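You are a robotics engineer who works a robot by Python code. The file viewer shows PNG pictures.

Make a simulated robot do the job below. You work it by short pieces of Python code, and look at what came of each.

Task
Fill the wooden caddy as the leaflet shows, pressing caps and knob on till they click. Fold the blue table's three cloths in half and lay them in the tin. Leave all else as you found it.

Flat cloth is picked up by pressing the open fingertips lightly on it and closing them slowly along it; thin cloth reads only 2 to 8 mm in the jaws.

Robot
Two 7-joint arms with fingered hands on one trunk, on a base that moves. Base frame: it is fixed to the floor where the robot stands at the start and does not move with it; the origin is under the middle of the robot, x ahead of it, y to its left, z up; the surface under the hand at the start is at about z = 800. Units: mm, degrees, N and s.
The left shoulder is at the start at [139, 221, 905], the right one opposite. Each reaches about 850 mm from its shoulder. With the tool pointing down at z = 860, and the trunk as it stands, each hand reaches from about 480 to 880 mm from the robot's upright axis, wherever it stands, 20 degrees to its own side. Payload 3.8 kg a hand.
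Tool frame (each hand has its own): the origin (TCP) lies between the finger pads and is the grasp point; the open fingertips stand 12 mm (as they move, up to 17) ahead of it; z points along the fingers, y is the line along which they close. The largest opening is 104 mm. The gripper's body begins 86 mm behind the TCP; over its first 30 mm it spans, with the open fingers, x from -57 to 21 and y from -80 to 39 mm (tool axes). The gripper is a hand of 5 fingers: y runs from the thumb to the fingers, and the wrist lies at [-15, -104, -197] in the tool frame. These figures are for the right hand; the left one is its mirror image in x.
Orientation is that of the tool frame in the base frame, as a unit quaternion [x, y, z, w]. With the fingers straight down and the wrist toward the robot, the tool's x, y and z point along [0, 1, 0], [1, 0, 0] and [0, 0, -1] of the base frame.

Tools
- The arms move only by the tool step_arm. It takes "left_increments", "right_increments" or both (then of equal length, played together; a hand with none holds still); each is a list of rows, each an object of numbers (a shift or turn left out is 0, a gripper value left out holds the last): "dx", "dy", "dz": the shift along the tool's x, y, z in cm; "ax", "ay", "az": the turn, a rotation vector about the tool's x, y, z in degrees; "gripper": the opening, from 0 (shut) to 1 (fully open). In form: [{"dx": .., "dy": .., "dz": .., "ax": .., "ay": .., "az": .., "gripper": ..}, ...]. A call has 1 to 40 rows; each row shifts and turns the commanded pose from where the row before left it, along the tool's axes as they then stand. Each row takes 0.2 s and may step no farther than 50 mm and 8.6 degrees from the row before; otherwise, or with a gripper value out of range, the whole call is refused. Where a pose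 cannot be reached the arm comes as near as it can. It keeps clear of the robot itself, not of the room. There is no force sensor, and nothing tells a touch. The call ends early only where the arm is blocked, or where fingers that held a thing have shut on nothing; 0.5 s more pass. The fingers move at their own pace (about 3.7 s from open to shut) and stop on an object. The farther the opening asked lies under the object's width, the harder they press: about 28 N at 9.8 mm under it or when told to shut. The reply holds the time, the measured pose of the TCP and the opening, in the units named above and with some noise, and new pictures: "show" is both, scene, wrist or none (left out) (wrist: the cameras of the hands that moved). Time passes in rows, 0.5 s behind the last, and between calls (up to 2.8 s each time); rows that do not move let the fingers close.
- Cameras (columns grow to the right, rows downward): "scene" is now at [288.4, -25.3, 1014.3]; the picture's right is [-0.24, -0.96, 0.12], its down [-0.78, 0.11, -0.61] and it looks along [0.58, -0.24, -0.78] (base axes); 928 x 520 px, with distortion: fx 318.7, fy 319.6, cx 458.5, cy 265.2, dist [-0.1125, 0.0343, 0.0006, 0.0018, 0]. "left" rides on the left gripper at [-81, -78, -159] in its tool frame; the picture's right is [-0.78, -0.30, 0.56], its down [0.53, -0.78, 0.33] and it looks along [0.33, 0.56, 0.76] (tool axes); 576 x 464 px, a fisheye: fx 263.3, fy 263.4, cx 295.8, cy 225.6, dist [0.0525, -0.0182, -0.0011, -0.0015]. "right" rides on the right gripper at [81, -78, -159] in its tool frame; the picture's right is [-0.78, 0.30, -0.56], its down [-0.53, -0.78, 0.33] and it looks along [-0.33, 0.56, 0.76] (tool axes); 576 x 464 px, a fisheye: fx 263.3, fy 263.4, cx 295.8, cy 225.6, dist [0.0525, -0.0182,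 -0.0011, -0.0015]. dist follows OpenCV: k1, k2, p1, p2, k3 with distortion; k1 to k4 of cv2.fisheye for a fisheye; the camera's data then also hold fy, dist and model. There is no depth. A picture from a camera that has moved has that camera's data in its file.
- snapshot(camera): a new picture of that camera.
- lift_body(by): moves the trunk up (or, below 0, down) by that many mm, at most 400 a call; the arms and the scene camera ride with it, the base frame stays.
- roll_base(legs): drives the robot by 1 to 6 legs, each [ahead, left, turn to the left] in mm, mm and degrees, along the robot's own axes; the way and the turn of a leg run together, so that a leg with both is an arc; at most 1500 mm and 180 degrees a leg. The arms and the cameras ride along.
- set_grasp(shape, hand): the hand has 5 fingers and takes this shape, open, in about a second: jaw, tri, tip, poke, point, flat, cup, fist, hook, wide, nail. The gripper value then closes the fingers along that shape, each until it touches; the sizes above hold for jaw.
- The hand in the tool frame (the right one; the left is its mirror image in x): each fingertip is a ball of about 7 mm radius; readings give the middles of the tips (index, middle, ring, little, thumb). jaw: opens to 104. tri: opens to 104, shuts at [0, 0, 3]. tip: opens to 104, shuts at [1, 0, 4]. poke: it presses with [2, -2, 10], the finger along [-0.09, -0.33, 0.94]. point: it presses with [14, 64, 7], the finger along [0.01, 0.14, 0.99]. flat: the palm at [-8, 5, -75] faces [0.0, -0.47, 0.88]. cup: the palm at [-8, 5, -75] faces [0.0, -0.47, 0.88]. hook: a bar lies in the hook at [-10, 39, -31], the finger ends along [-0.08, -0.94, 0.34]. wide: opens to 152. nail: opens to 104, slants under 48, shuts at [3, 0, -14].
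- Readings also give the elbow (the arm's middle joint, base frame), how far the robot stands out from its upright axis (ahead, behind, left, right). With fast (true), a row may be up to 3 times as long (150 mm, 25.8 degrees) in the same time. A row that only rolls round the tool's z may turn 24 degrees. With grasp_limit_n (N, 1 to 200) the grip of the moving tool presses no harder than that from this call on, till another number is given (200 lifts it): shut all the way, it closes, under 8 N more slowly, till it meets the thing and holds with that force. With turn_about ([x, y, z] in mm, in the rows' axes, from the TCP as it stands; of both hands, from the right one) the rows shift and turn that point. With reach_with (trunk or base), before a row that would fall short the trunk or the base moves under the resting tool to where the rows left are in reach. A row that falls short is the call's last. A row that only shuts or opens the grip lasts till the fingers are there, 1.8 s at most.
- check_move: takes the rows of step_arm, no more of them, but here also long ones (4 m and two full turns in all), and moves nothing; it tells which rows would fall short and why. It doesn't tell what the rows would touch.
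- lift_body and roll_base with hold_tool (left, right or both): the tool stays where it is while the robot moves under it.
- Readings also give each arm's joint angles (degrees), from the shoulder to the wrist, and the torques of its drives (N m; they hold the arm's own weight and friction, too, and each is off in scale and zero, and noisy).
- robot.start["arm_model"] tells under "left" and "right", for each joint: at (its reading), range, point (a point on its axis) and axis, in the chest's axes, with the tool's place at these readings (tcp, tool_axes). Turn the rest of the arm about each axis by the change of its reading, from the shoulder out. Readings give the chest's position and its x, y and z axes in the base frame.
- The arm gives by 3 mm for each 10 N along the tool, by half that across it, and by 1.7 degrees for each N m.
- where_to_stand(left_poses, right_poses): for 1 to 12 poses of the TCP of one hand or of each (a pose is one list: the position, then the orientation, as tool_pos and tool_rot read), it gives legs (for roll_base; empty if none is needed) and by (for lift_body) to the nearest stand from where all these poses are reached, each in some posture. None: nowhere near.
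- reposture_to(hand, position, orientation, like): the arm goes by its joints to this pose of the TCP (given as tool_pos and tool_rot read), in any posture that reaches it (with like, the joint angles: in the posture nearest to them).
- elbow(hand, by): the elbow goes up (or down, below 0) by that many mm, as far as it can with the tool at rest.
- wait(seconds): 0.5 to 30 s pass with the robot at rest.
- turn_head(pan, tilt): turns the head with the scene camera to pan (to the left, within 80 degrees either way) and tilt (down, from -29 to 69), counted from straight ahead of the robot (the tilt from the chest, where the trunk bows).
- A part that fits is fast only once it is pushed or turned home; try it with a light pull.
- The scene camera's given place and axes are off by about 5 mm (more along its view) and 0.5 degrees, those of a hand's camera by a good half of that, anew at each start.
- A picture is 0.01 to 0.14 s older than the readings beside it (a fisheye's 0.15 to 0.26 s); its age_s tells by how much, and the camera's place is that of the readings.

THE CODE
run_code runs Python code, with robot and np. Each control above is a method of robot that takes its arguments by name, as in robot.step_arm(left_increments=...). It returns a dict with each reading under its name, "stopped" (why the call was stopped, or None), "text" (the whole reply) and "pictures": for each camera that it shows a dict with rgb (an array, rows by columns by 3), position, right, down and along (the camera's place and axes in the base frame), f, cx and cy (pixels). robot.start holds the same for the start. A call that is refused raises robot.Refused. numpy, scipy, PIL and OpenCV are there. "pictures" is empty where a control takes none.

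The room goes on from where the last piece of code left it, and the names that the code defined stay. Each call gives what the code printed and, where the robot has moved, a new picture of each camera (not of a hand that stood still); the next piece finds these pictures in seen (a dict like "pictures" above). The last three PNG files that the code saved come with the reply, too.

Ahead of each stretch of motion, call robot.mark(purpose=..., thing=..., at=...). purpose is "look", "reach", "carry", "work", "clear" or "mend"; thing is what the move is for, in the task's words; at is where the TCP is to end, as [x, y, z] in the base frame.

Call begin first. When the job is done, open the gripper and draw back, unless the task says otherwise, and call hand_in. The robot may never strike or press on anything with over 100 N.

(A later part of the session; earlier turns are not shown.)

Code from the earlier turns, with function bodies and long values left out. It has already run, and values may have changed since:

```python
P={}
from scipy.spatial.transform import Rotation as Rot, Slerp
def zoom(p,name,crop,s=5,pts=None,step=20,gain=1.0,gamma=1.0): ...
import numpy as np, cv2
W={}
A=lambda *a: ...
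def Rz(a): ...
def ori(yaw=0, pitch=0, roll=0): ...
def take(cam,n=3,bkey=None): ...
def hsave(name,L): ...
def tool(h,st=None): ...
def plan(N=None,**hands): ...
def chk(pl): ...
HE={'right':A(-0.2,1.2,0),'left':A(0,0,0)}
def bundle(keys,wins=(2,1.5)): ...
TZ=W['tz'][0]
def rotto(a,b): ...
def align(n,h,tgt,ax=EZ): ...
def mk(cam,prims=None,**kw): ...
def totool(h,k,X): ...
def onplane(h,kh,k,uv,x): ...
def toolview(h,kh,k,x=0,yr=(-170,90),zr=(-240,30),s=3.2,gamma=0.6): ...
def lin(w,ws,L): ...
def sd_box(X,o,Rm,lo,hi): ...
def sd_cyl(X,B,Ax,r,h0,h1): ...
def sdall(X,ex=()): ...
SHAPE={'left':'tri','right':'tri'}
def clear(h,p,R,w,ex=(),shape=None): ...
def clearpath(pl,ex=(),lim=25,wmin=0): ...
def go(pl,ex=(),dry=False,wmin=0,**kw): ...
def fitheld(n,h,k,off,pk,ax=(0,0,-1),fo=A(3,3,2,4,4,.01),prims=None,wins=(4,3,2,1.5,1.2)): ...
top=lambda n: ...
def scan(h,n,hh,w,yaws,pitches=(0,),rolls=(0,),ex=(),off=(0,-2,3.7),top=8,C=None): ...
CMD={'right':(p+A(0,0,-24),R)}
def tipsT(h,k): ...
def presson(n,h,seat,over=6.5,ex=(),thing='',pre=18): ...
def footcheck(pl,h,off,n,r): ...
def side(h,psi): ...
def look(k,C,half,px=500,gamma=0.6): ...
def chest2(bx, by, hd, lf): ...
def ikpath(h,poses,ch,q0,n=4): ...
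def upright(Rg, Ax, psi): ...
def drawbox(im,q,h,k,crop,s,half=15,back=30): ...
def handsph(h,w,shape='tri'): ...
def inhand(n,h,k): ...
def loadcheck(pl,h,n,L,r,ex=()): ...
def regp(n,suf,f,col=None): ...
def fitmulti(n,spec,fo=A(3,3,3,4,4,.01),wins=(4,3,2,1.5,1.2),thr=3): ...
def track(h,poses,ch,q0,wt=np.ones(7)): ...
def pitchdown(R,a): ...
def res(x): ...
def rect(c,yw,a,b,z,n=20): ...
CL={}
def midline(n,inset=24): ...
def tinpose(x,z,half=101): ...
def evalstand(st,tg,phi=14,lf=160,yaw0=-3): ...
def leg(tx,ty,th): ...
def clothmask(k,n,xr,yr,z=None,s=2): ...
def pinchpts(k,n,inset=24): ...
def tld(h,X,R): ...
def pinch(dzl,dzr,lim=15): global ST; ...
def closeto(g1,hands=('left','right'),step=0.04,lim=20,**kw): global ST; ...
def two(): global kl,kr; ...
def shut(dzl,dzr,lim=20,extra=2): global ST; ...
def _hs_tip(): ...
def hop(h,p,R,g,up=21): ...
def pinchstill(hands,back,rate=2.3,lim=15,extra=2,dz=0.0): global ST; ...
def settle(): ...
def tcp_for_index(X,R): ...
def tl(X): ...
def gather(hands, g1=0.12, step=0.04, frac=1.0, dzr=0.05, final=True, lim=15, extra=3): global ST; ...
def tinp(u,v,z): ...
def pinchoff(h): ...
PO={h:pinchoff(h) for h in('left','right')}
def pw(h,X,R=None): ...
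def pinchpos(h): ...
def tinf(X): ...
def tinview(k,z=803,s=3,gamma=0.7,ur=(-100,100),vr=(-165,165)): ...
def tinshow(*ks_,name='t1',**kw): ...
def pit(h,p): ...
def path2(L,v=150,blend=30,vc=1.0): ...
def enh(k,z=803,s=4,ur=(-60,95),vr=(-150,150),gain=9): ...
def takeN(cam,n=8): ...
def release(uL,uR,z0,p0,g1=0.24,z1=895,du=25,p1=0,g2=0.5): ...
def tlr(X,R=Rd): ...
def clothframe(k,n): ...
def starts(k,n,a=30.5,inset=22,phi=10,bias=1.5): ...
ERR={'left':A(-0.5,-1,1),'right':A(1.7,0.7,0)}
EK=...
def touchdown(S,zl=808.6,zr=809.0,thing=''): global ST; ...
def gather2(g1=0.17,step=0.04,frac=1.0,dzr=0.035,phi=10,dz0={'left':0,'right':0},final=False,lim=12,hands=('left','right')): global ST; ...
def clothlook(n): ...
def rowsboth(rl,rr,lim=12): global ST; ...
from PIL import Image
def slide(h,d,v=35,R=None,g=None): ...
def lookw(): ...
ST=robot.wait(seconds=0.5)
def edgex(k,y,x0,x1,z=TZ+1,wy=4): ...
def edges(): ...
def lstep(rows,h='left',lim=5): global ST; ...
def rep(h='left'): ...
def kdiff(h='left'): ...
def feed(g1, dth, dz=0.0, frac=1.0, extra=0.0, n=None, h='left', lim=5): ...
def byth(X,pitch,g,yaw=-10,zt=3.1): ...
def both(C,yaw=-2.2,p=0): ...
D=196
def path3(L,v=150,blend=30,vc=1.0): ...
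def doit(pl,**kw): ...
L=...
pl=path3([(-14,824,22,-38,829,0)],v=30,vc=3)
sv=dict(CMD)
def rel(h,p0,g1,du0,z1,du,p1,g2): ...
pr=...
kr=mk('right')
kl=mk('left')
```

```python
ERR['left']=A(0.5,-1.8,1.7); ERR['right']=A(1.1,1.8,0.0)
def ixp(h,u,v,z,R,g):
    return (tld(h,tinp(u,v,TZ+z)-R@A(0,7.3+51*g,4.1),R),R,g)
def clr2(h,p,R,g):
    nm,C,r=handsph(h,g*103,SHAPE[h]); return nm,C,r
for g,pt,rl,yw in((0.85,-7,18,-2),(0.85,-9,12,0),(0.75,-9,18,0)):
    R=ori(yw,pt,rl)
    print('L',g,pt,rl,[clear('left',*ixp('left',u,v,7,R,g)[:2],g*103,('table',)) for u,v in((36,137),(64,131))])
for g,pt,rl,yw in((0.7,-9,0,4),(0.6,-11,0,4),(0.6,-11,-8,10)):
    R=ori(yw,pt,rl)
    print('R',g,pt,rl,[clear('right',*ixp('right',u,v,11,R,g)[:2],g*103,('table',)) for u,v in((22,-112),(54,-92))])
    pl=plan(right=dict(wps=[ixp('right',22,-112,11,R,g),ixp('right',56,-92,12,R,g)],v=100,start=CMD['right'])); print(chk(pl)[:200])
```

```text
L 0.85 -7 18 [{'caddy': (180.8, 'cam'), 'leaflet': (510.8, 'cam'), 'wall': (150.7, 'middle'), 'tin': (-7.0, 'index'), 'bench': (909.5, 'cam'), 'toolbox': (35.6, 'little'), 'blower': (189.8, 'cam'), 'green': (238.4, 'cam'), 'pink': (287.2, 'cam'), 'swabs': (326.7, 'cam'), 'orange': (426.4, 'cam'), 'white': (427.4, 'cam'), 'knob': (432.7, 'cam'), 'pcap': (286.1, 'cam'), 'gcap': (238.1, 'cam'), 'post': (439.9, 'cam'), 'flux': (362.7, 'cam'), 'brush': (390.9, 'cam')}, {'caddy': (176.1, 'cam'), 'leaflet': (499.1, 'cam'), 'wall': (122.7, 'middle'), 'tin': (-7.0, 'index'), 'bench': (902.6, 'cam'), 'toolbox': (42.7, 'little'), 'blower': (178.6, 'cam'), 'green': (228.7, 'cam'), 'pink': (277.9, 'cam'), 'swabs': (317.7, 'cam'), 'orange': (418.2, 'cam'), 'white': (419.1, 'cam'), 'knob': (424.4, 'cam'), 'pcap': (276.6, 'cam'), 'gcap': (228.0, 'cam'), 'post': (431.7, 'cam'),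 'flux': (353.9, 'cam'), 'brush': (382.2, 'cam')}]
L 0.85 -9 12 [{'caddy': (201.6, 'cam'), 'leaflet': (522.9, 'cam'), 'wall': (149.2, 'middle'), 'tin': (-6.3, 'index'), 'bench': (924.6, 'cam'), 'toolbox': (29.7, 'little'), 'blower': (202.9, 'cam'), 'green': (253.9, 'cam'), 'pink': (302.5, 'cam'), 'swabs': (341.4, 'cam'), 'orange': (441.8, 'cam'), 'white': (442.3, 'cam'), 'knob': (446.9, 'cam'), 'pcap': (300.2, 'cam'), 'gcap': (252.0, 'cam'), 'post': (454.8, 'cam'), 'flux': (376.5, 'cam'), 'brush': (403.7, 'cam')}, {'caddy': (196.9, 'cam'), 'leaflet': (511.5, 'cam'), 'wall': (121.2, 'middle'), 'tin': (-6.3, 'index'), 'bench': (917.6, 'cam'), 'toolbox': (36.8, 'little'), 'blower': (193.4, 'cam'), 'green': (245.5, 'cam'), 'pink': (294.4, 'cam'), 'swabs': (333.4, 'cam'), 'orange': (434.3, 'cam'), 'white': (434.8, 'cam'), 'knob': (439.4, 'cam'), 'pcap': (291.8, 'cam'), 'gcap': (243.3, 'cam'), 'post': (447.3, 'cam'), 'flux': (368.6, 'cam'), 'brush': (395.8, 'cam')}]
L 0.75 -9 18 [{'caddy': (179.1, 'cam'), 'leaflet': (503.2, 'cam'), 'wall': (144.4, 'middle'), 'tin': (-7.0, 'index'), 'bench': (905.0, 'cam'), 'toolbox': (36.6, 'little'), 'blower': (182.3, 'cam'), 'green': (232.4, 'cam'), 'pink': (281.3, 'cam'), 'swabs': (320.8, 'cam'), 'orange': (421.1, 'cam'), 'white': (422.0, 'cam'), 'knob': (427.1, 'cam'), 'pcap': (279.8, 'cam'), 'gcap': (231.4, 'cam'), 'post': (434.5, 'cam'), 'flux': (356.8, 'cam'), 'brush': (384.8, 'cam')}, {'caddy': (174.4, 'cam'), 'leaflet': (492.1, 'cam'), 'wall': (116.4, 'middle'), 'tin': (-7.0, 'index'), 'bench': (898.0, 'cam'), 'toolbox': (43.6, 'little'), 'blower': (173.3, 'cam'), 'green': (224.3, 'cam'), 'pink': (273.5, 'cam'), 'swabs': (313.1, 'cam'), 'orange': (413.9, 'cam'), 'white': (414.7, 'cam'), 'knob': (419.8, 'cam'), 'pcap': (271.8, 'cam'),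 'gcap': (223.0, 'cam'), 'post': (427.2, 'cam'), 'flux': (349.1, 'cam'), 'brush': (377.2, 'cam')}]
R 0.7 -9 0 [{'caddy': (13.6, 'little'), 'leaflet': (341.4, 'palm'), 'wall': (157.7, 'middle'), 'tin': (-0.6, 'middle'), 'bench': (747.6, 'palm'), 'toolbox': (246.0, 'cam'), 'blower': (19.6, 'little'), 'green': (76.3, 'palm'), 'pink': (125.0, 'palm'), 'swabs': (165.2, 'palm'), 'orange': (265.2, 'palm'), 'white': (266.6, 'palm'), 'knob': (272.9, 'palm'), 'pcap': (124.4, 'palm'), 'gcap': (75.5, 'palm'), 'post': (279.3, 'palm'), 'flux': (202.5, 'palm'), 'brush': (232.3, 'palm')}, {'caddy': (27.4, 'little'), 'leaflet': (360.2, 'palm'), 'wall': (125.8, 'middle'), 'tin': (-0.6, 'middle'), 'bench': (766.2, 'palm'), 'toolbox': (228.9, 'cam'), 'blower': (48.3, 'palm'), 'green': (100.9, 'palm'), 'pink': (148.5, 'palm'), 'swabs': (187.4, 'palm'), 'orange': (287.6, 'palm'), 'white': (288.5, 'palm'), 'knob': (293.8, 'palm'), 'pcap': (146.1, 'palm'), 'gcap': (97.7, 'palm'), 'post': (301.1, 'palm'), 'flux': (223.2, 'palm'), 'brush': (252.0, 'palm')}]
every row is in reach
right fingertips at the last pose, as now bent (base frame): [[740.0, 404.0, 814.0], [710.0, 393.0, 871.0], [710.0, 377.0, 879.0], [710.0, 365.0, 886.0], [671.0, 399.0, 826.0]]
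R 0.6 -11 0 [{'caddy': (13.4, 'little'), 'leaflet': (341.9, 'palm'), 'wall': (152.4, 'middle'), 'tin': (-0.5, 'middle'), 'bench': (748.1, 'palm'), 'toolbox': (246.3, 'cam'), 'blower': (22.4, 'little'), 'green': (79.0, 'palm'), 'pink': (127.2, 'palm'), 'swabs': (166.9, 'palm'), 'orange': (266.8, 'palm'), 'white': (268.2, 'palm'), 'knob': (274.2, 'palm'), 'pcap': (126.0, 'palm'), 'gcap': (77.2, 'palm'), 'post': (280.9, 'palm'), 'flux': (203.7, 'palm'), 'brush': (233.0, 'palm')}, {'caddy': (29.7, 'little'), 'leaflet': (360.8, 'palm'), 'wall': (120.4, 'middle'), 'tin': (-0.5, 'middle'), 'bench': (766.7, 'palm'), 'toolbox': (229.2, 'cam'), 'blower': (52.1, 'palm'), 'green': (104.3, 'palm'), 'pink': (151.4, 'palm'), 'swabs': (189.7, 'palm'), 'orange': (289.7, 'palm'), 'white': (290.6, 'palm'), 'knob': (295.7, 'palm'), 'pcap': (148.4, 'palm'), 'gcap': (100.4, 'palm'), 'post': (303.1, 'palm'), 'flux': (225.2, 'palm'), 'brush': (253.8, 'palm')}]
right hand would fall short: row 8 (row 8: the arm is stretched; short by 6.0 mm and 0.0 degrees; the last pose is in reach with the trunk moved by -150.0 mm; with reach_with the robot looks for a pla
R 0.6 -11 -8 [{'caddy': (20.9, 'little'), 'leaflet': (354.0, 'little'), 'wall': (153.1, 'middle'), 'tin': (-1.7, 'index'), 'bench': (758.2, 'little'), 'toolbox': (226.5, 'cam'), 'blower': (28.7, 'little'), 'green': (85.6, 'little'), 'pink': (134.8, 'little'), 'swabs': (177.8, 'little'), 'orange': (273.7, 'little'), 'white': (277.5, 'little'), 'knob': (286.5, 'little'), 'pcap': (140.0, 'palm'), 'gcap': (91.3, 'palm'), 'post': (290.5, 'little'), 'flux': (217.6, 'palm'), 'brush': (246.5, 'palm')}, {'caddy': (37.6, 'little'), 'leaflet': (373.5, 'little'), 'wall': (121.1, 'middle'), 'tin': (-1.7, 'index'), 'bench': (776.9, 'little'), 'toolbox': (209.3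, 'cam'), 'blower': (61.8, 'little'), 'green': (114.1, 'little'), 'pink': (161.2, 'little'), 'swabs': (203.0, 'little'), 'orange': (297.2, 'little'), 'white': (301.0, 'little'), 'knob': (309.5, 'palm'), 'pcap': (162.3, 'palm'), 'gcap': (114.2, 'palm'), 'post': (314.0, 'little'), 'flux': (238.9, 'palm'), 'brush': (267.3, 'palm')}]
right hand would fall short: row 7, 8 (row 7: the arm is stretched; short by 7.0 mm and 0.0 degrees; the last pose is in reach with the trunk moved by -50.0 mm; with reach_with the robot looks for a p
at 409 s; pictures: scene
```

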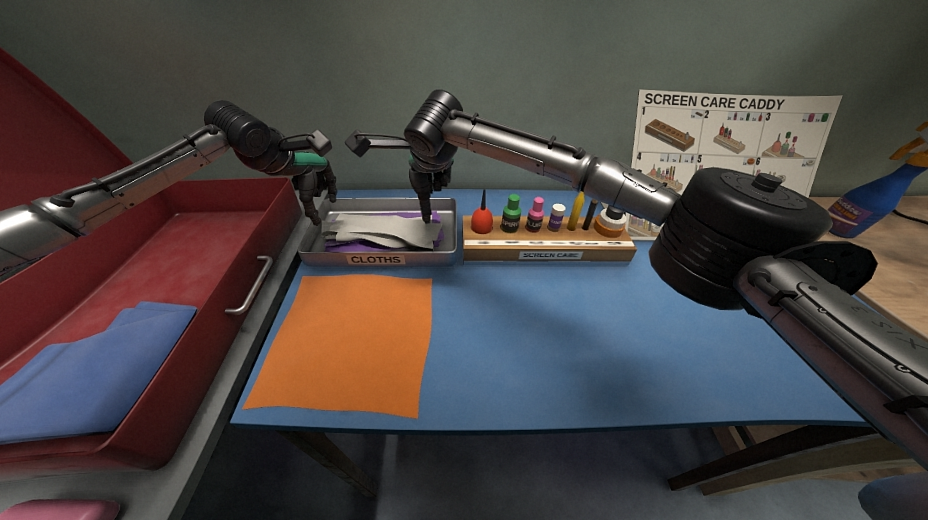

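```python
def wallclr(h,p,R,g):
    nm,C,r=handsph(h,g*103,'tri'); nm=np.array(nm); C=C.copy(); sg=1 if h=='right' else -1
    C[nm=='index',0]-=6*sg
    X=p+ERR[h]+R@A(*HE[h])+C@R.T; Q=(X-tinp(0,0,0))@Rz(-2.2); out={}
    for w,(ax,s,lim) in dict(back=(0,1,87),front=(0,-1,87),left=(1,1,150),right=(1,-1,150)).items():
        d=np.hypot(np.maximum(np.abs(s*Q[:,ax]-lim-1.5)-1.5,0),np.maximum(Q[:,2]-837,0))-r; d[nm=='middle']=99
        if d.min()<20: out[w]=(round(d.min(),1),nm[d.argmin()])
    return out
for g,pt,rl,yw in((0.85,-7,18,-2),(0.85,-9,12,0),(0.75,-9,12,0),(0.95,-8,12,0)):
    R=ori(yw,pt,rl)
    print('L',g,pt,rl,[wallclr('left',*ixp('left',u,v,7,R,g)) for u,v in((36,137),(64,131))])
for g,pt,rl,yw in((0.7,-9,0,4),(0.7,-8,-5,4)):
    R=ori(yw,pt,rl)
    print('R',g,pt,rl,[wallclr('right',*ixp('right',u,v,11,R,g)) for u,v in((22,-112),(54,-92))])
a=zoom(P[kr],None,(10,0,190,190),s=4.5,step=10,gamma=0.6); b=zoom(P[kl],None,(400,0,576,190),s=4.5,step=10,gamma=0.6)
hsave('z1',[a,b])
```

```text
L 0.85 -7 18 [{'front': (np.float64(13.7), np.str_('thumb')), 'left': (np.float64(8.8), np.str_('index'))}, {'back': (np.float64(12.5), np.str_('index')), 'left': (np.float64(12.9), np.str_('ring'))}]
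L 0.85 -9 12 [{'front': (np.float64(14.5), np.str_('thumb')), 'left': (np.float64(8.9), np.str_('index'))}, {'back': (np.float64(11.2), np.str_('index')), 'left': (np.float64(10.8), np.str_('ring'))}]
L 0.75 -9 12 [{'left': (np.float64(8.9), np.str_('index'))}, {'back': (np.float64(6.9), np.str_('index')), 'left': (np.float64(10.0), np.str_('ring'))}]
L 0.95 -8 12 [{'front': (np.float64(4.0), np.str_('thumb')), 'left': (np.float64(8.9), np.str_('index'))}, {'back': (np.float64(14.8), np.str_('index')), 'left': (np.float64(11.3), np.str_('ring'))}]
R 0.7 -9 0 [{'front': (np.float64(14.8), np.str_('thumb')), 'right': (np.float64(12.3), np.str_('ring'))}, {'back': (np.float64(16.3), np.str_('index'))}]
R 0.7 -8 -5 [{'front': (np.float64(13.7), np.str_('thumb')), 'right': (np.float64(16.1), np.str_('ring'))}, {'back': (np.float64(17.1), np.str_('index'))}]
at 409 s; pictures: z1.png
```

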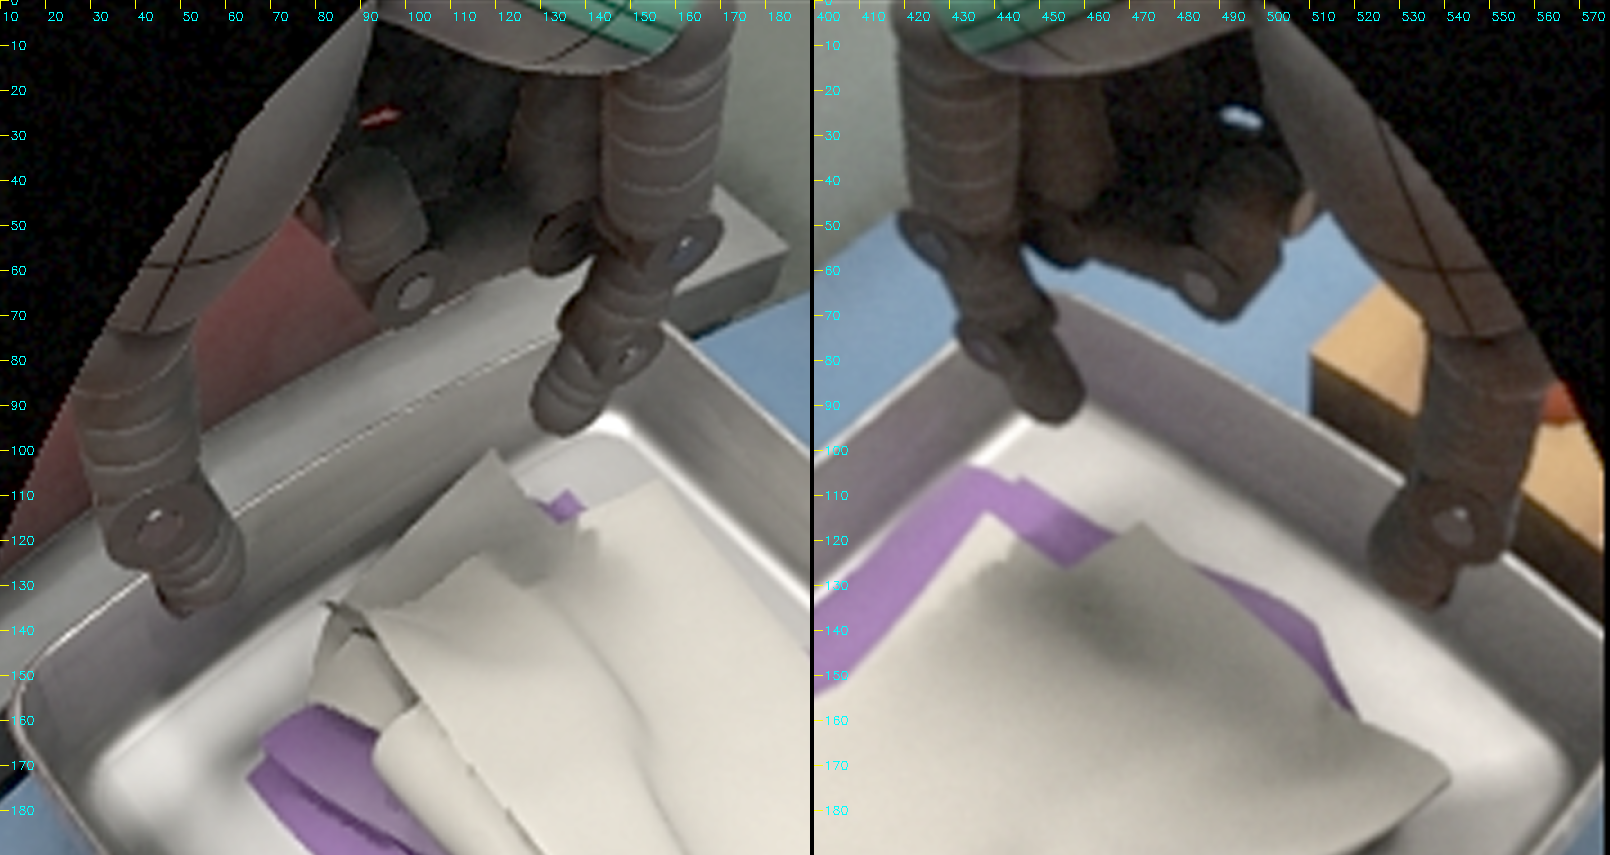

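```python
RL=ori(0,-9,12); RR=ori(4,-8,-5); gl,gr=0.85,0.7
wl=[ixp('left',35,137,34,RL,gl),ixp('left',35,137,14,RL,gl),ixp('left',35,137,7.4,RL,gl)]
wr=[ixp('right',21,-111,34,RR,gr),ixp('right',21,-111,17,RR,gr),ixp('right',21,-111,11.2,RR,gr)]
pl=plan(left=dict(wps=wl,v=[90,60,15],blend=[10,2],start=CMD['left']),right=dict(wps=wr,v=[90,60,15],blend=[10,2],start=CMD['right']))
print([ (h,i,wallclr(h,*x)) for h in pl for i,x in enumerate(pl[h][1]) if any(v[0]<6 for v in wallclr(h,*x).values())])
robot.mark(purpose="reach", thing="white cloth", at=wr[-1][0].round().tolist())
def rep2():
    for h in('left','right'):
        T=np.array(ST[h+'_fingertips']); p,R=tool(h); X=p+ERR[h]+R@(A(*HE[h])+T[0]); Q=(X-tinp(0,0,TZ))@Rz(-2.2)
        print(h,'index uvz',Q,'miss',p-CMD[h][0],'w',ST[h+'_width'],T[0])
def looktin():
    global kr,kl
    settle(); EK0=dict(EK); kr=take('right'); kl=take('left')
    W['e_'+kr]=W['e_R273'].copy(); W['e_'+kl]=W['e_L274'].copy(); tinshow(kr,kl)
if doit(pl,grasp_limit_n=5):
    rep2()
    pl=plan(left=dict(wps=[ixp('left',50,135,7.6,RL,gl)],v=20,start=CMD['left']),right=dict(wps=[ixp('right',38,-101,12.0,RR,gr)],v=20,start=CMD['right']))
    robot.mark(purpose="work", thing="white cloth", at=pl['right'][1][-1][0].round().tolist())
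    doit(pl); rep2()
looktin()
```

```text
[]
  left 12 rows; near: {'tin': (-5.9, 'index', 11)}
  right 12 rows; near: {'tin': (-1.1, 'index', 11), 'caddy': (18.3, 'little', 11)}
  hand-hand (7, 5)
  left miss [ 0.22 -0.03  1.5 ] [-0.17 -0.47  0.24]
  right miss [-0.15  0.58  0.54] [ 0.18 -0.09  0.33]
  left [690.3 634.8 821.1] w 88.5 q [86.0, 40.8, -79.1, 71.6, 53.3, -70.0, 34.6] elb [323.9, 755.0, 1049.9]
  right [670.5 385.1 822.2] w 72.8 q [90.5, 3.1, -85.9, 53.9, 54.9, -69.9, 48.1] elb [355.9, 156.0, 1056.0]
  t 412.0 stopped None chest [36.0, 376.3, 1113.6]
left index uvz [ 37.1  138.24   9.85] miss [ 0.22 -0.03  1.5 ] w 88.5 [ 1.1 52.4  3.5]
right index uvz [  20.48 -110.57   11.9 ] miss [-0.15  0.58  0.54] w 72.8 [-0.4 42.6  4.1]
  left 8 rows; near: {'tin': (-5.9, 'index', 0)}
  right 8 rows; near: {'caddy': (18.5, 'little', 0), 'tin': (-1.1, 'index', 0)}
  hand-hand (2, 7)
  left miss [0.21 0.95 1.3 ] [-0.01 -0.46  0.23]
  right miss [-0.22  0.34  0.24] [ 0.18 -0.09  0.33]
  left [705.2 633.2 821.1] w 89.6 q [86.5, 37.6, -78.8, 66.0, 53.5, -69.0, 32.3] elb [333.0, 741.0, 1050.0]
  right [687.8 394.2 822.7] w 72.8 q [90.8, -3.0, -84.9, 42.8, 55.8, -67.5, 43.3] elb [355.0, 187.8, 1059.0]
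  t 414.3 stopped None chest [35.9, 376.1, 1113.6]
left index uvz [ 51.56 136.44   8.22] miss [0.21 0.95 1.3 ] w 89.6 [ 0.  52.1  5. ]
right index uvz [  37.42 -100.81   12.4 ] miss [-0.22  0.34  0.24] w 72.8 [-0.4 42.6  4.1]
at 414 s; pictures: scene, right, left, t1.png
```

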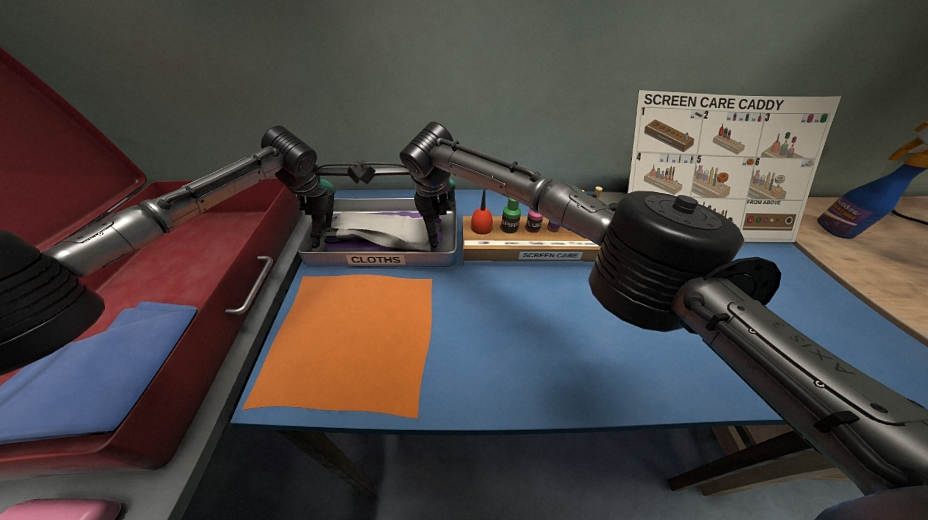

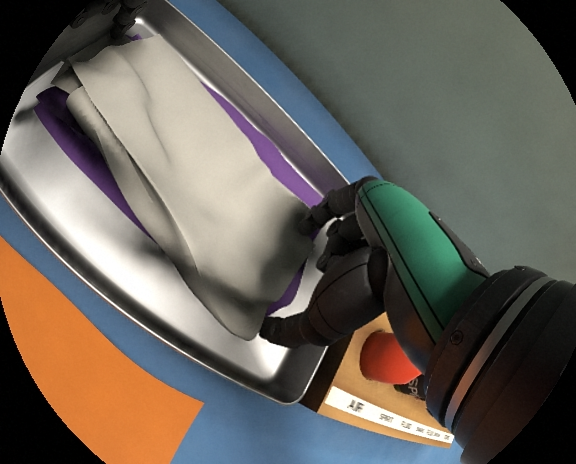

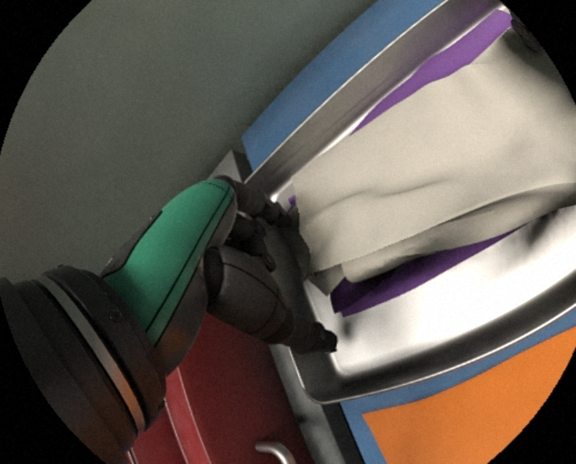

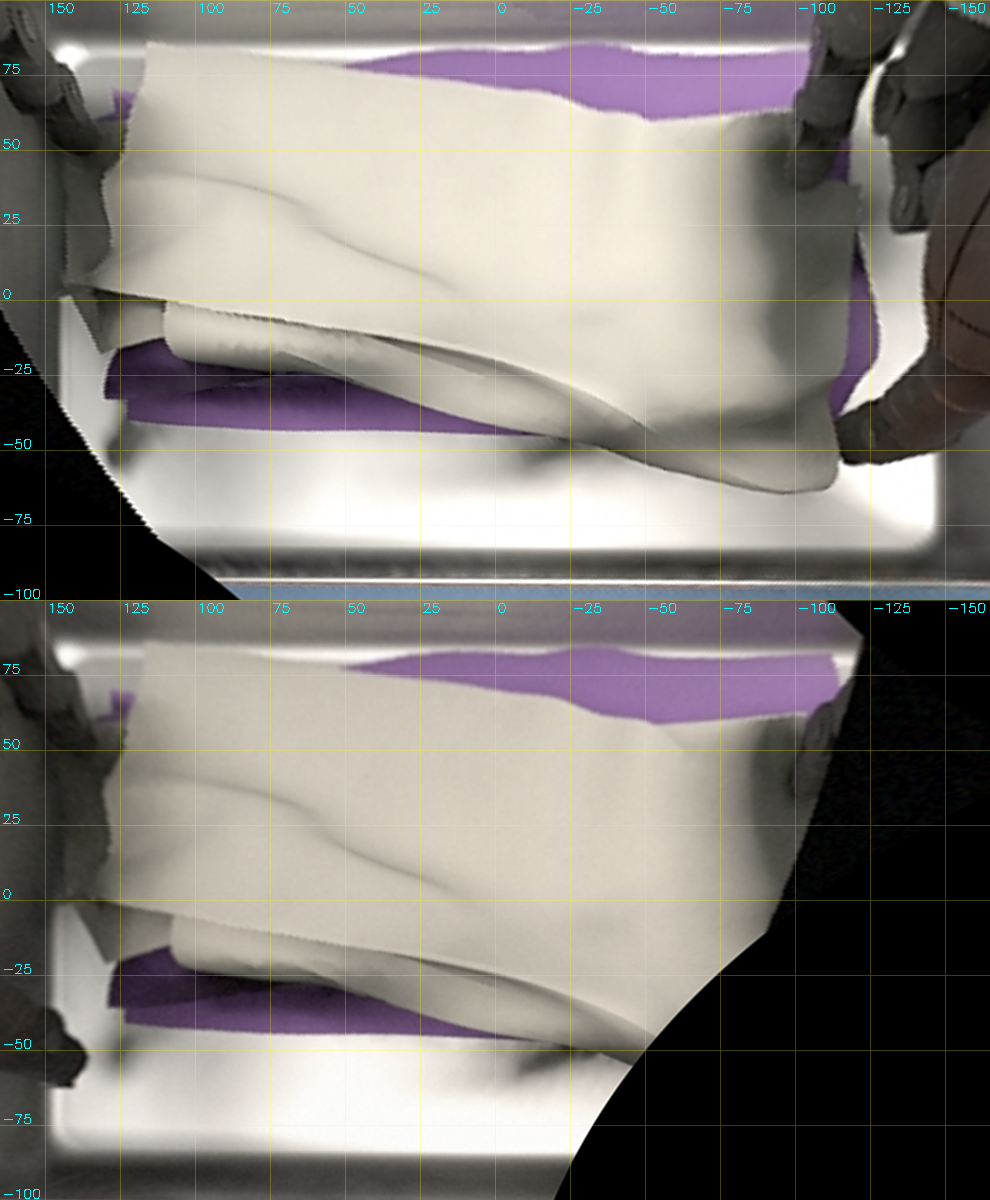

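```python
RL=ori(0,-9,5); RR=ori(4,-8,0)
print(wallclr('left',*ixp('left',50,135,7.8,RL,gl)))
wl=[ixp('left',50,135,7.8,RL,gl)]
wr=[ixp('right',30,-106,17,RR,gr),ixp('right',22,-112,15,RR,gr),ixp('right',22,-112,9.6,RR,gr)]
pl=plan(left=dict(wps=wl,v=10,start=CMD['left']),right=dict(wps=wr,v=[40,40,12],blend=[3,1],start=CMD['right']))
print([ (h,i,wallclr(h,*x)) for h in pl for i,x in enumerate(pl[h][1]) if any(v[0]<6 for v in wallclr(h,*x).values())])
robot.mark(purpose="mend", thing="white cloth", at=wr[-1][0].round().tolist())
if doit(pl):
    rep2()
    pl=plan(right=dict(wps=[ixp('right',38,-103,10.0,RR,gr)],v=20,start=CMD['right']))
    robot.mark(purpose="work", thing="white cloth", at=pl['right'][1][-1][0].round().tolist())
    doit(pl); rep2()
looktin()
```

```text
{'left': (np.float64(9.3), np.str_('ring'))}
[]
  left 8 rows; near: {'tin': (-5.6, 'index', 0), 'toolbox': (21.5, 'palm', 7)}
  right 8 rows; near: {'caddy': (11.9, 'little', 7), 'tin': (-2.0, 'middle', 7), 'blower': (19.2, 'little', 4)}
  hand-hand (5, 0)
  left miss [0.71 1.25 1.12] [ 0.08 -0.41  0.4 ]
  right miss [0.02 0.2  0.19] [-0.19 -0.05  0.24]
  left [705.7 635.3 821.2] w 88.2 q [84.9, 39.8, -75.3, 65.4, 59.0, -66.0, 29.6] elb [326.1, 751.1, 1046.0]
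  right [671.7 382.7 820.4] w 72.8 q [90.1, 6.4, -85.2, 56.6, 57.6, -66.8, 48.6] elb [356.1, 140.0, 1053.0]
  t 416.5 stopped None chest [36.5, 376.5, 1112.4]
left index uvz [ 51.06 136.68   9.02] miss [0.71 1.25 1.12] w 88.2 [ 0.  51.   4.3]
right index uvz [  21.66 -112.09    9.88] miss [0.02 0.2  0.19] w 72.8 [-0.4 42.6  4.1]
  right 8 rows; near: {'caddy': (11.9, 'little', 0), 'tin': (-2.0, 'middle', 0), 'blower': (19.7, 'little', 0)}
  hand-hand (33, 7)
  right miss [-0.21 -0.27  0.49] [-0.19 -0.05  0.24]
  right [687.8 390.6 821.1] w 73.5 q [90.4, 1.2, -84.3, 47.2, 58.6, -65.1, 44.3] elb [355.9, 166.1, 1055.0]
  t 418.6 stopped None chest [36.6, 376.4, 1112.4]
left index uvz [ 51.62 135.98   8.44] miss [0.21 0.85 1.12] w 88.9 [-0.3 52.1  4.7]
right index uvz [  38.21 -103.49   10.28] miss [-0.21 -0.27  0.49] w 73.5 [-0.4 43.4  4.3]
at 419 s; pictures: scene, right, left, t1.png
```

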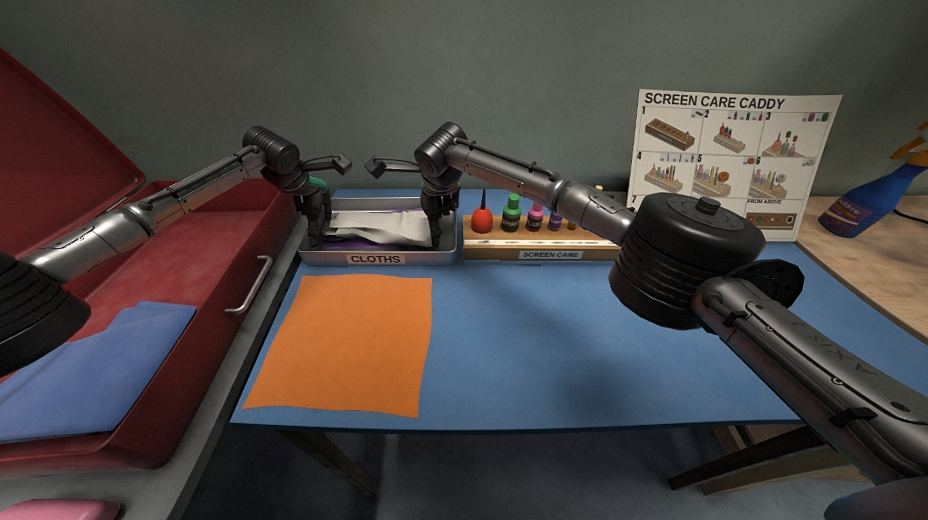

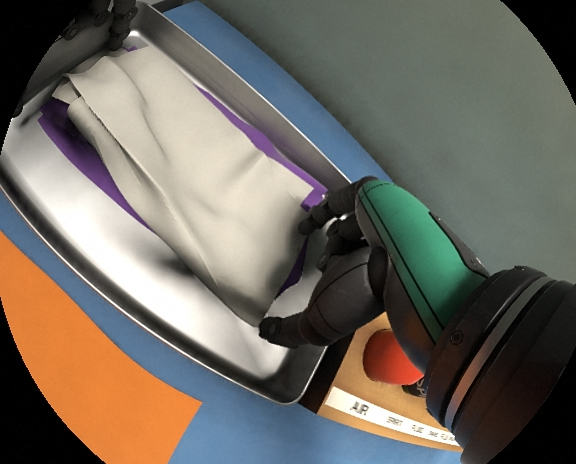

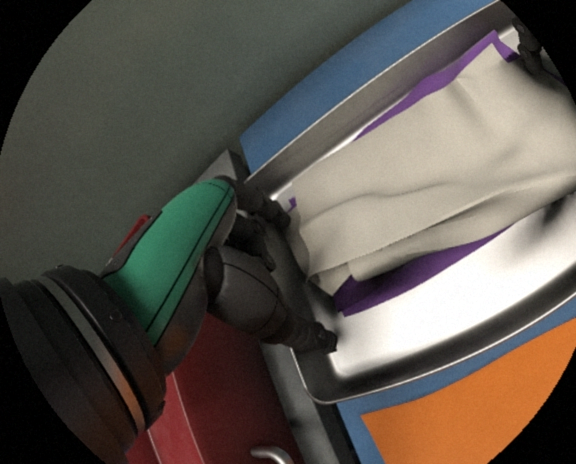

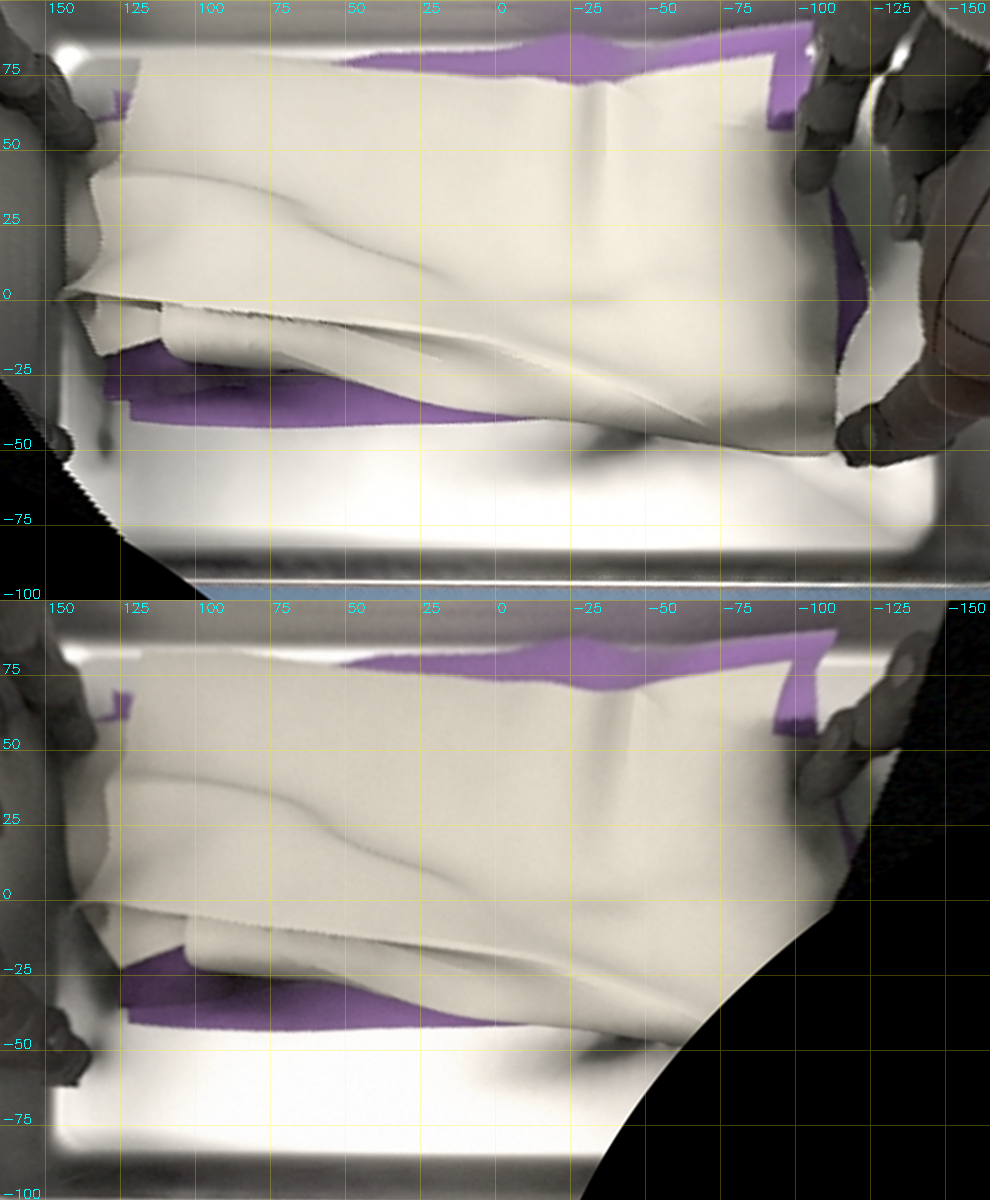

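```python
pl=plan(right=dict(wps=[ixp('right',39,-103.5,11.1,RR,gr),ixp('right',51,-105,11.1,RR,gr)],v=[6,14],blend=0,start=CMD['right']))
robot.mark(purpose="work", thing="white cloth", at=pl['right'][1][-1][0].round().tolist())
doit(pl); rep2()
looktin()
a=zoom(P[kr],None,(230,130,370,270),s=6,step=10,gamma=0.6); b=zoom(P[kl],None,(440,0,576,140),s=6,step=10,gamma=0.6)
hsave('z1',[a,b])
```

```text
right 9 rows; near: {'caddy': (16.6, 'little', 0), 'tin': (-1.5, 'middle', 0)}
  hand-hand (32, 8)
  right miss [-0.43 -0.48 -0.41] [-0.11  0.03  0.23]
  right [700.5 387.9 821.3] w 73.8 q [90.6, -1.9, -83.3, 40.1, 59.6, -63.6, 40.2] elb [355.0, 182.0, 1057.0]
  t 420.7 stopped None chest [36.6, 376.4, 1112.4]
left index uvz [ 51.09 136.75   8.84] miss [0.51 0.75 1.32] w 89.9 [ 0.6 51.3  4.7]
right index uvz [  50.87 -104.8    11.02] miss [-0.43 -0.48 -0.41] w 73.8 [ 0.5 43.3  3.7]
at 421 s; pictures: scene, right, t1.png, z1.png
```

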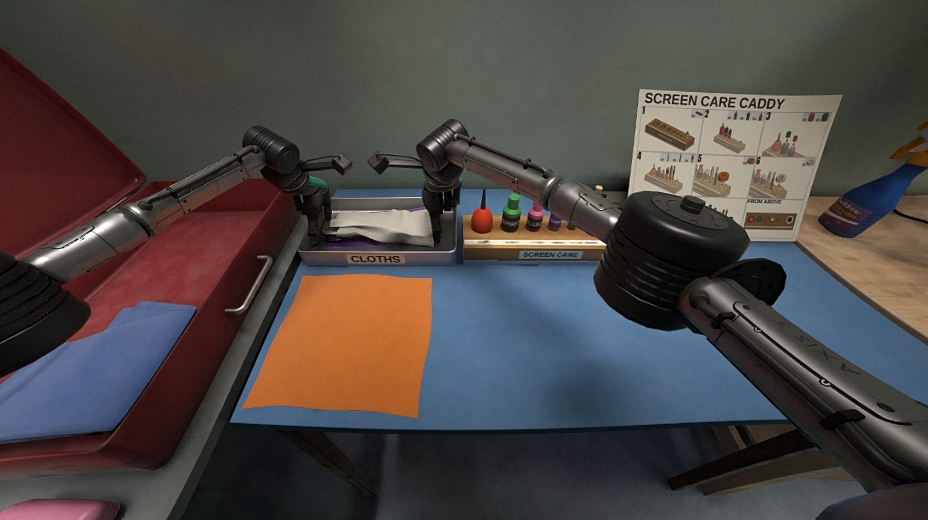

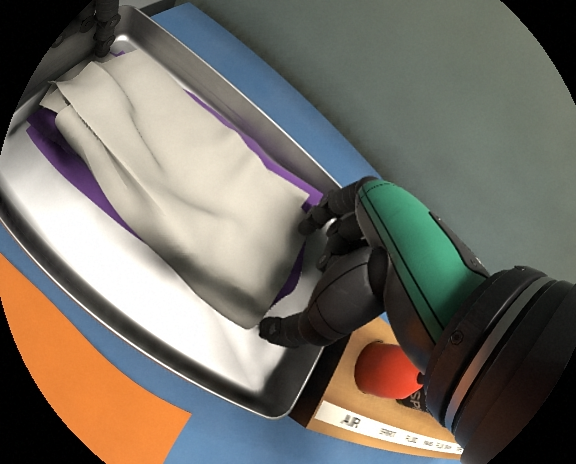

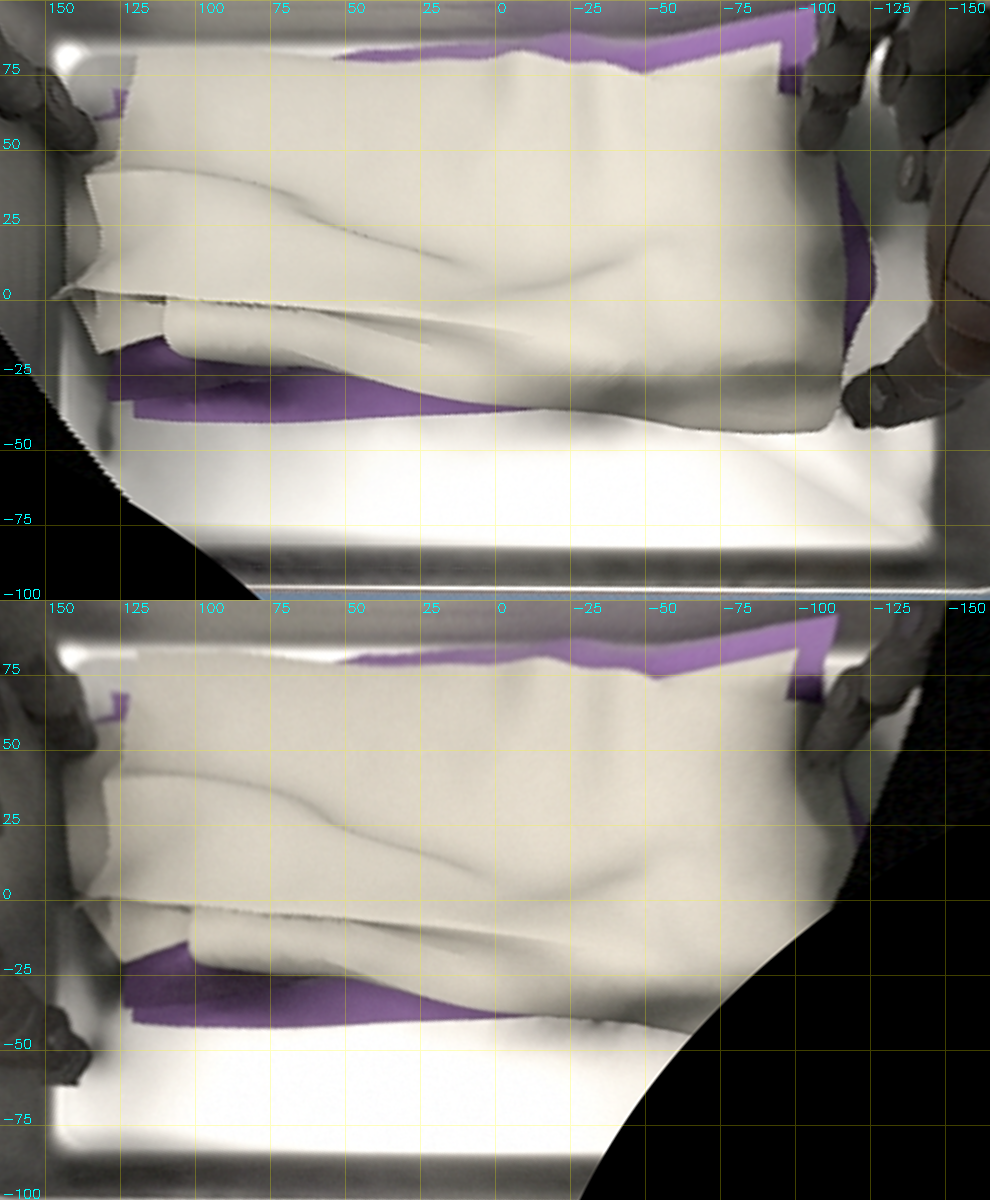

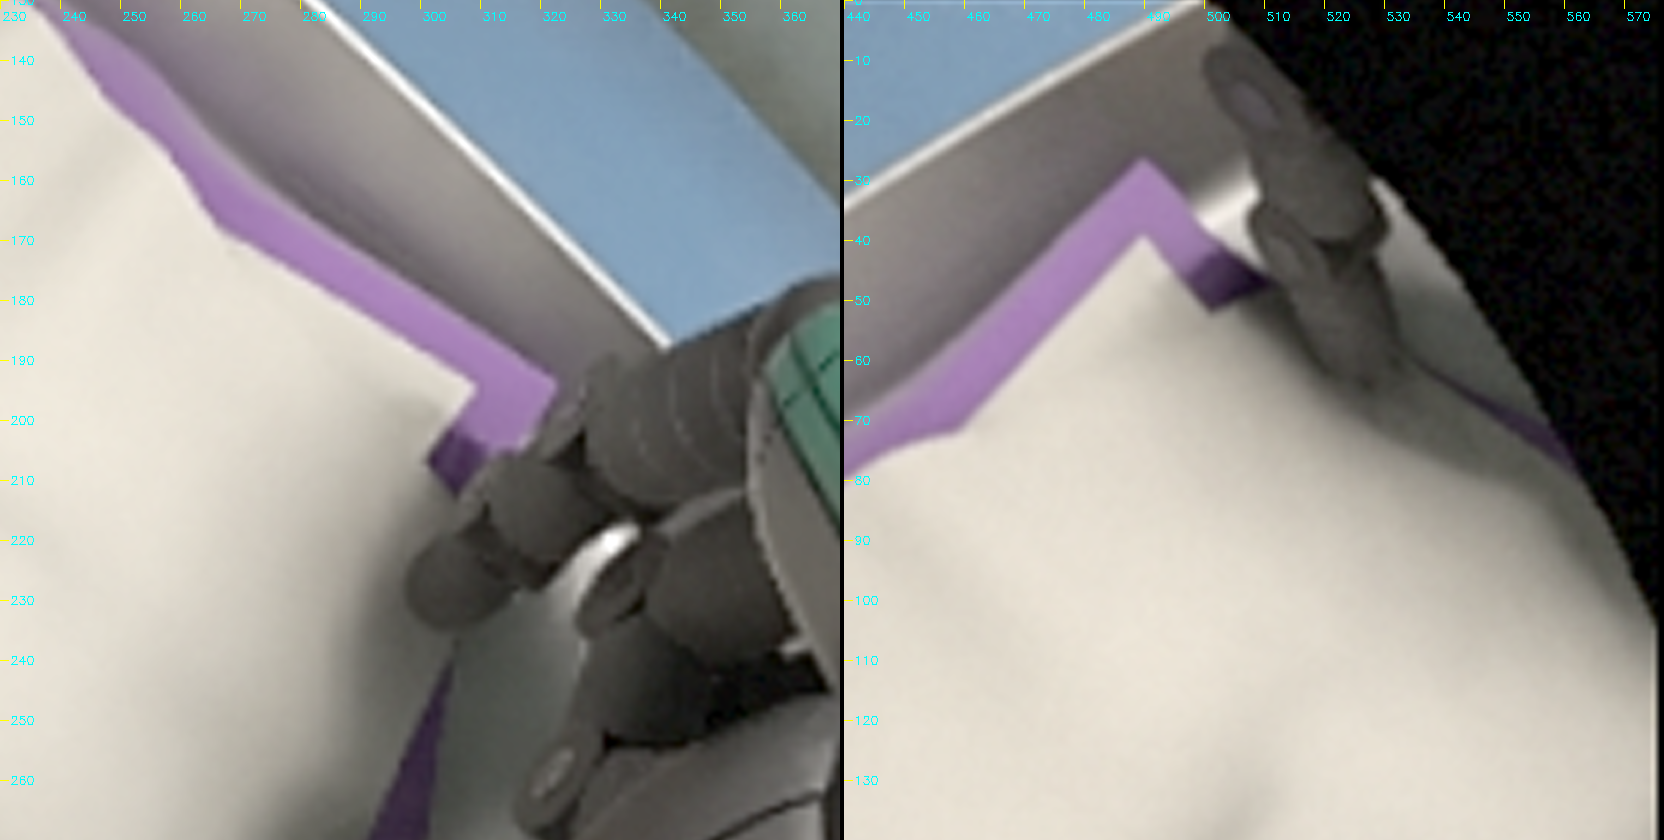

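```python
def wallclr(h,p,R,g):
    nm,C,r=handsph(h,g*103,'tip'); nm=np.array(nm); C=C.copy(); sg=1 if h=='right' else -1
    m=nm=='index'; C[m,0]-=sg*8.4*np.clip((C[m,2]+80)/84,0,1)
    X=p+ERR[h]+R@A(*HE[h])+C@R.T; Q=(X-tinp(0,0,0))@Rz(-2.2); out={}
    for w,(ax,s,lim) in dict(back=(0,1,87),front=(0,-1,87),left=(1,1,150),right=(1,-1,150)).items():
        d=np.hypot(np.maximum(np.abs(s*Q[:,ax]-lim-1.5)-1.5,0),np.maximum(Q[:,2]-837,0))-r
        if d.min()<20: out[w]=(round(float(d.min()),1),str(nm[d.argmin()]))
    return out
def two_pt(h,I,T,roll,dzt=1.0):
    # pose that puts the index centre at I and the thumb centre at T (tin u,v, height over the table)
    Iw,Tw=tinp(I[0],I[1],TZ+I[2]),tinp(T[0],T[1],TZ+T[2]); gap=np.linalg.norm(Iw-Tw); g=(gap-15.4)/103
    y=(Iw-Tw)/gap; yaw=np.degrees(np.arctan2(y[1],y[0])); pt=np.degrees(np.arcsin(y[2]+dzt/gap))
    R0=ori(yaw,pt,0); R=Rot.from_rotvec(R0[:,1]*np.radians(roll)).as_matrix()@R0
    return (tld(h,Iw-R@A(0,7.3+51*g,4.1),R),R,g)
for rl in(8,15):
    a=two_pt('left',(50,133,8),(13,109,13.5),rl); b=two_pt('left',(50,133,8),(-20,124,13.5),rl)
    print(rl,a[2],b[2],a[1][:,2],wallclr('left',*a),wallclr('left',*b))
    pl=plan(left=dict(wps=[(a[0]+A(0,0,25),a[1],a[2]),a,b],v=60,start=CMD['left'])); print(chk(pl)[:300])
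print(CL['orange'])
```

```text
8 0.2819784924012205 0.5377687663612282 [-0.16  0.07 -0.99] {'back': (10.5, 'index'), 'left': (4.6, 'middle')} {'back': (17.1, 'index'), 'left': (7.5, 'ring')}
every row is in reach
left fingertips at the last pose, as now bent (base frame): [[770.0, 635.0, 806.0], [719.0, 632.0, 861.0], [715.0, 646.0, 872.0], [714.0, 656.0, 880.0], [667.0, 625.0, 814.0]]
15 0.2819784924012205 0.5377687663612282 [-0.22  0.17 -0.96] {'back': (7.5, 'index'), 'left': (7.5, 'middle')} {'back': (16.2, 'index'), 'left': (9.9, 'ring')}
every row is in reach
left fingertips at the last pose, as now bent (base frame): [[770.0, 635.0, 806.0], [719.0, 625.0, 861.0], [716.0, 639.0, 873.0], [714.0, 647.0, 883.0], [667.0, 625.0, 814.0]]
[[590.47 646.12]
 [575.77 395.74]
 [322.95 412.82]
 [337.29 662.72]]
at 421 s; pictures: scene
```

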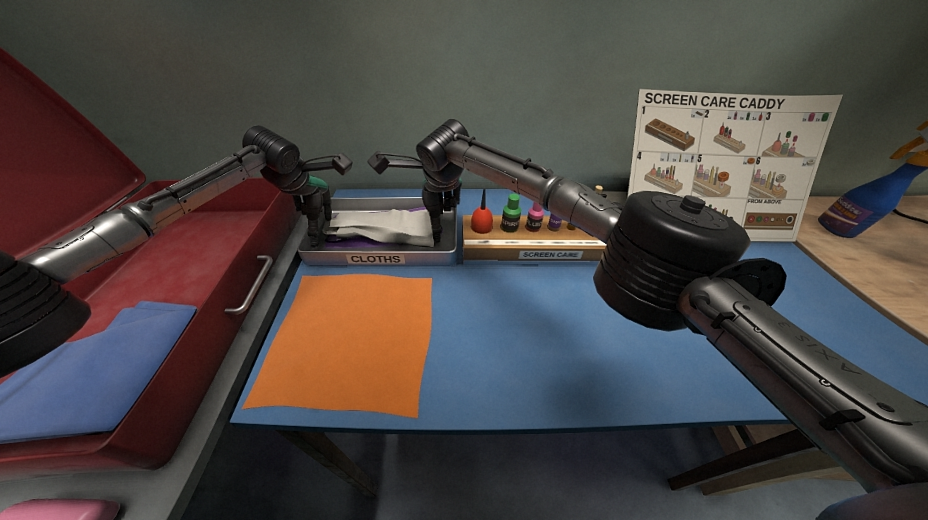

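```python
a=two_pt('left',(50,133,8),(13,109,13.8),12)
pc,Rc=CMD['left']; up=lambda w,dz:(w[0]+A(0,0,dz),w[1],w[2])
pr_,Rr_=CMD['right']
Rh=ori(6.7,0); hov=(tld('right',A(452,419,872),Rh),Rh,0.62)
pl=plan(left=dict(wps=[(pc+A(0,0,24),Rc,gl),up(a,24),up(a,5),a],v=[30,60,50,12],blend=[6,6,1],start=CMD['left']),
        right=dict(wps=[(pr_+A(0,0,62),Rr_,gr),(hov[0]+A(60,0,12),Rh,0.62),hov],v=[130,170,25],blend=[22,20],start=CMD['right']))
print([ (h,i,wallclr(h,*x)) for h in pl for i,x in enumerate(pl[h][1]) if any(v[0]<6 for v in wallclr(h,*x).values())])
print(go(pl,ex=('table',),dry=True))
```

```text
[('left', 8, {'left': (5.9, 'index')}), ('left', 9, {'left': (5.6, 'index')}), ('left', 10, {'left': (5.6, 'index')}), ('left', 11, {'left': (5.8, 'index')})]
  left 23 rows; near: {'tin': (-6.7, 'middle', 9), 'toolbox': (21.7, 'palm', 0)}
  right 23 rows; near: {'caddy': (23.2, 'little', 0), 'tin': (4.5, 'middle', 0)}
  hand-hand (32, 0)
True
at 421 s; pictures: scene
```

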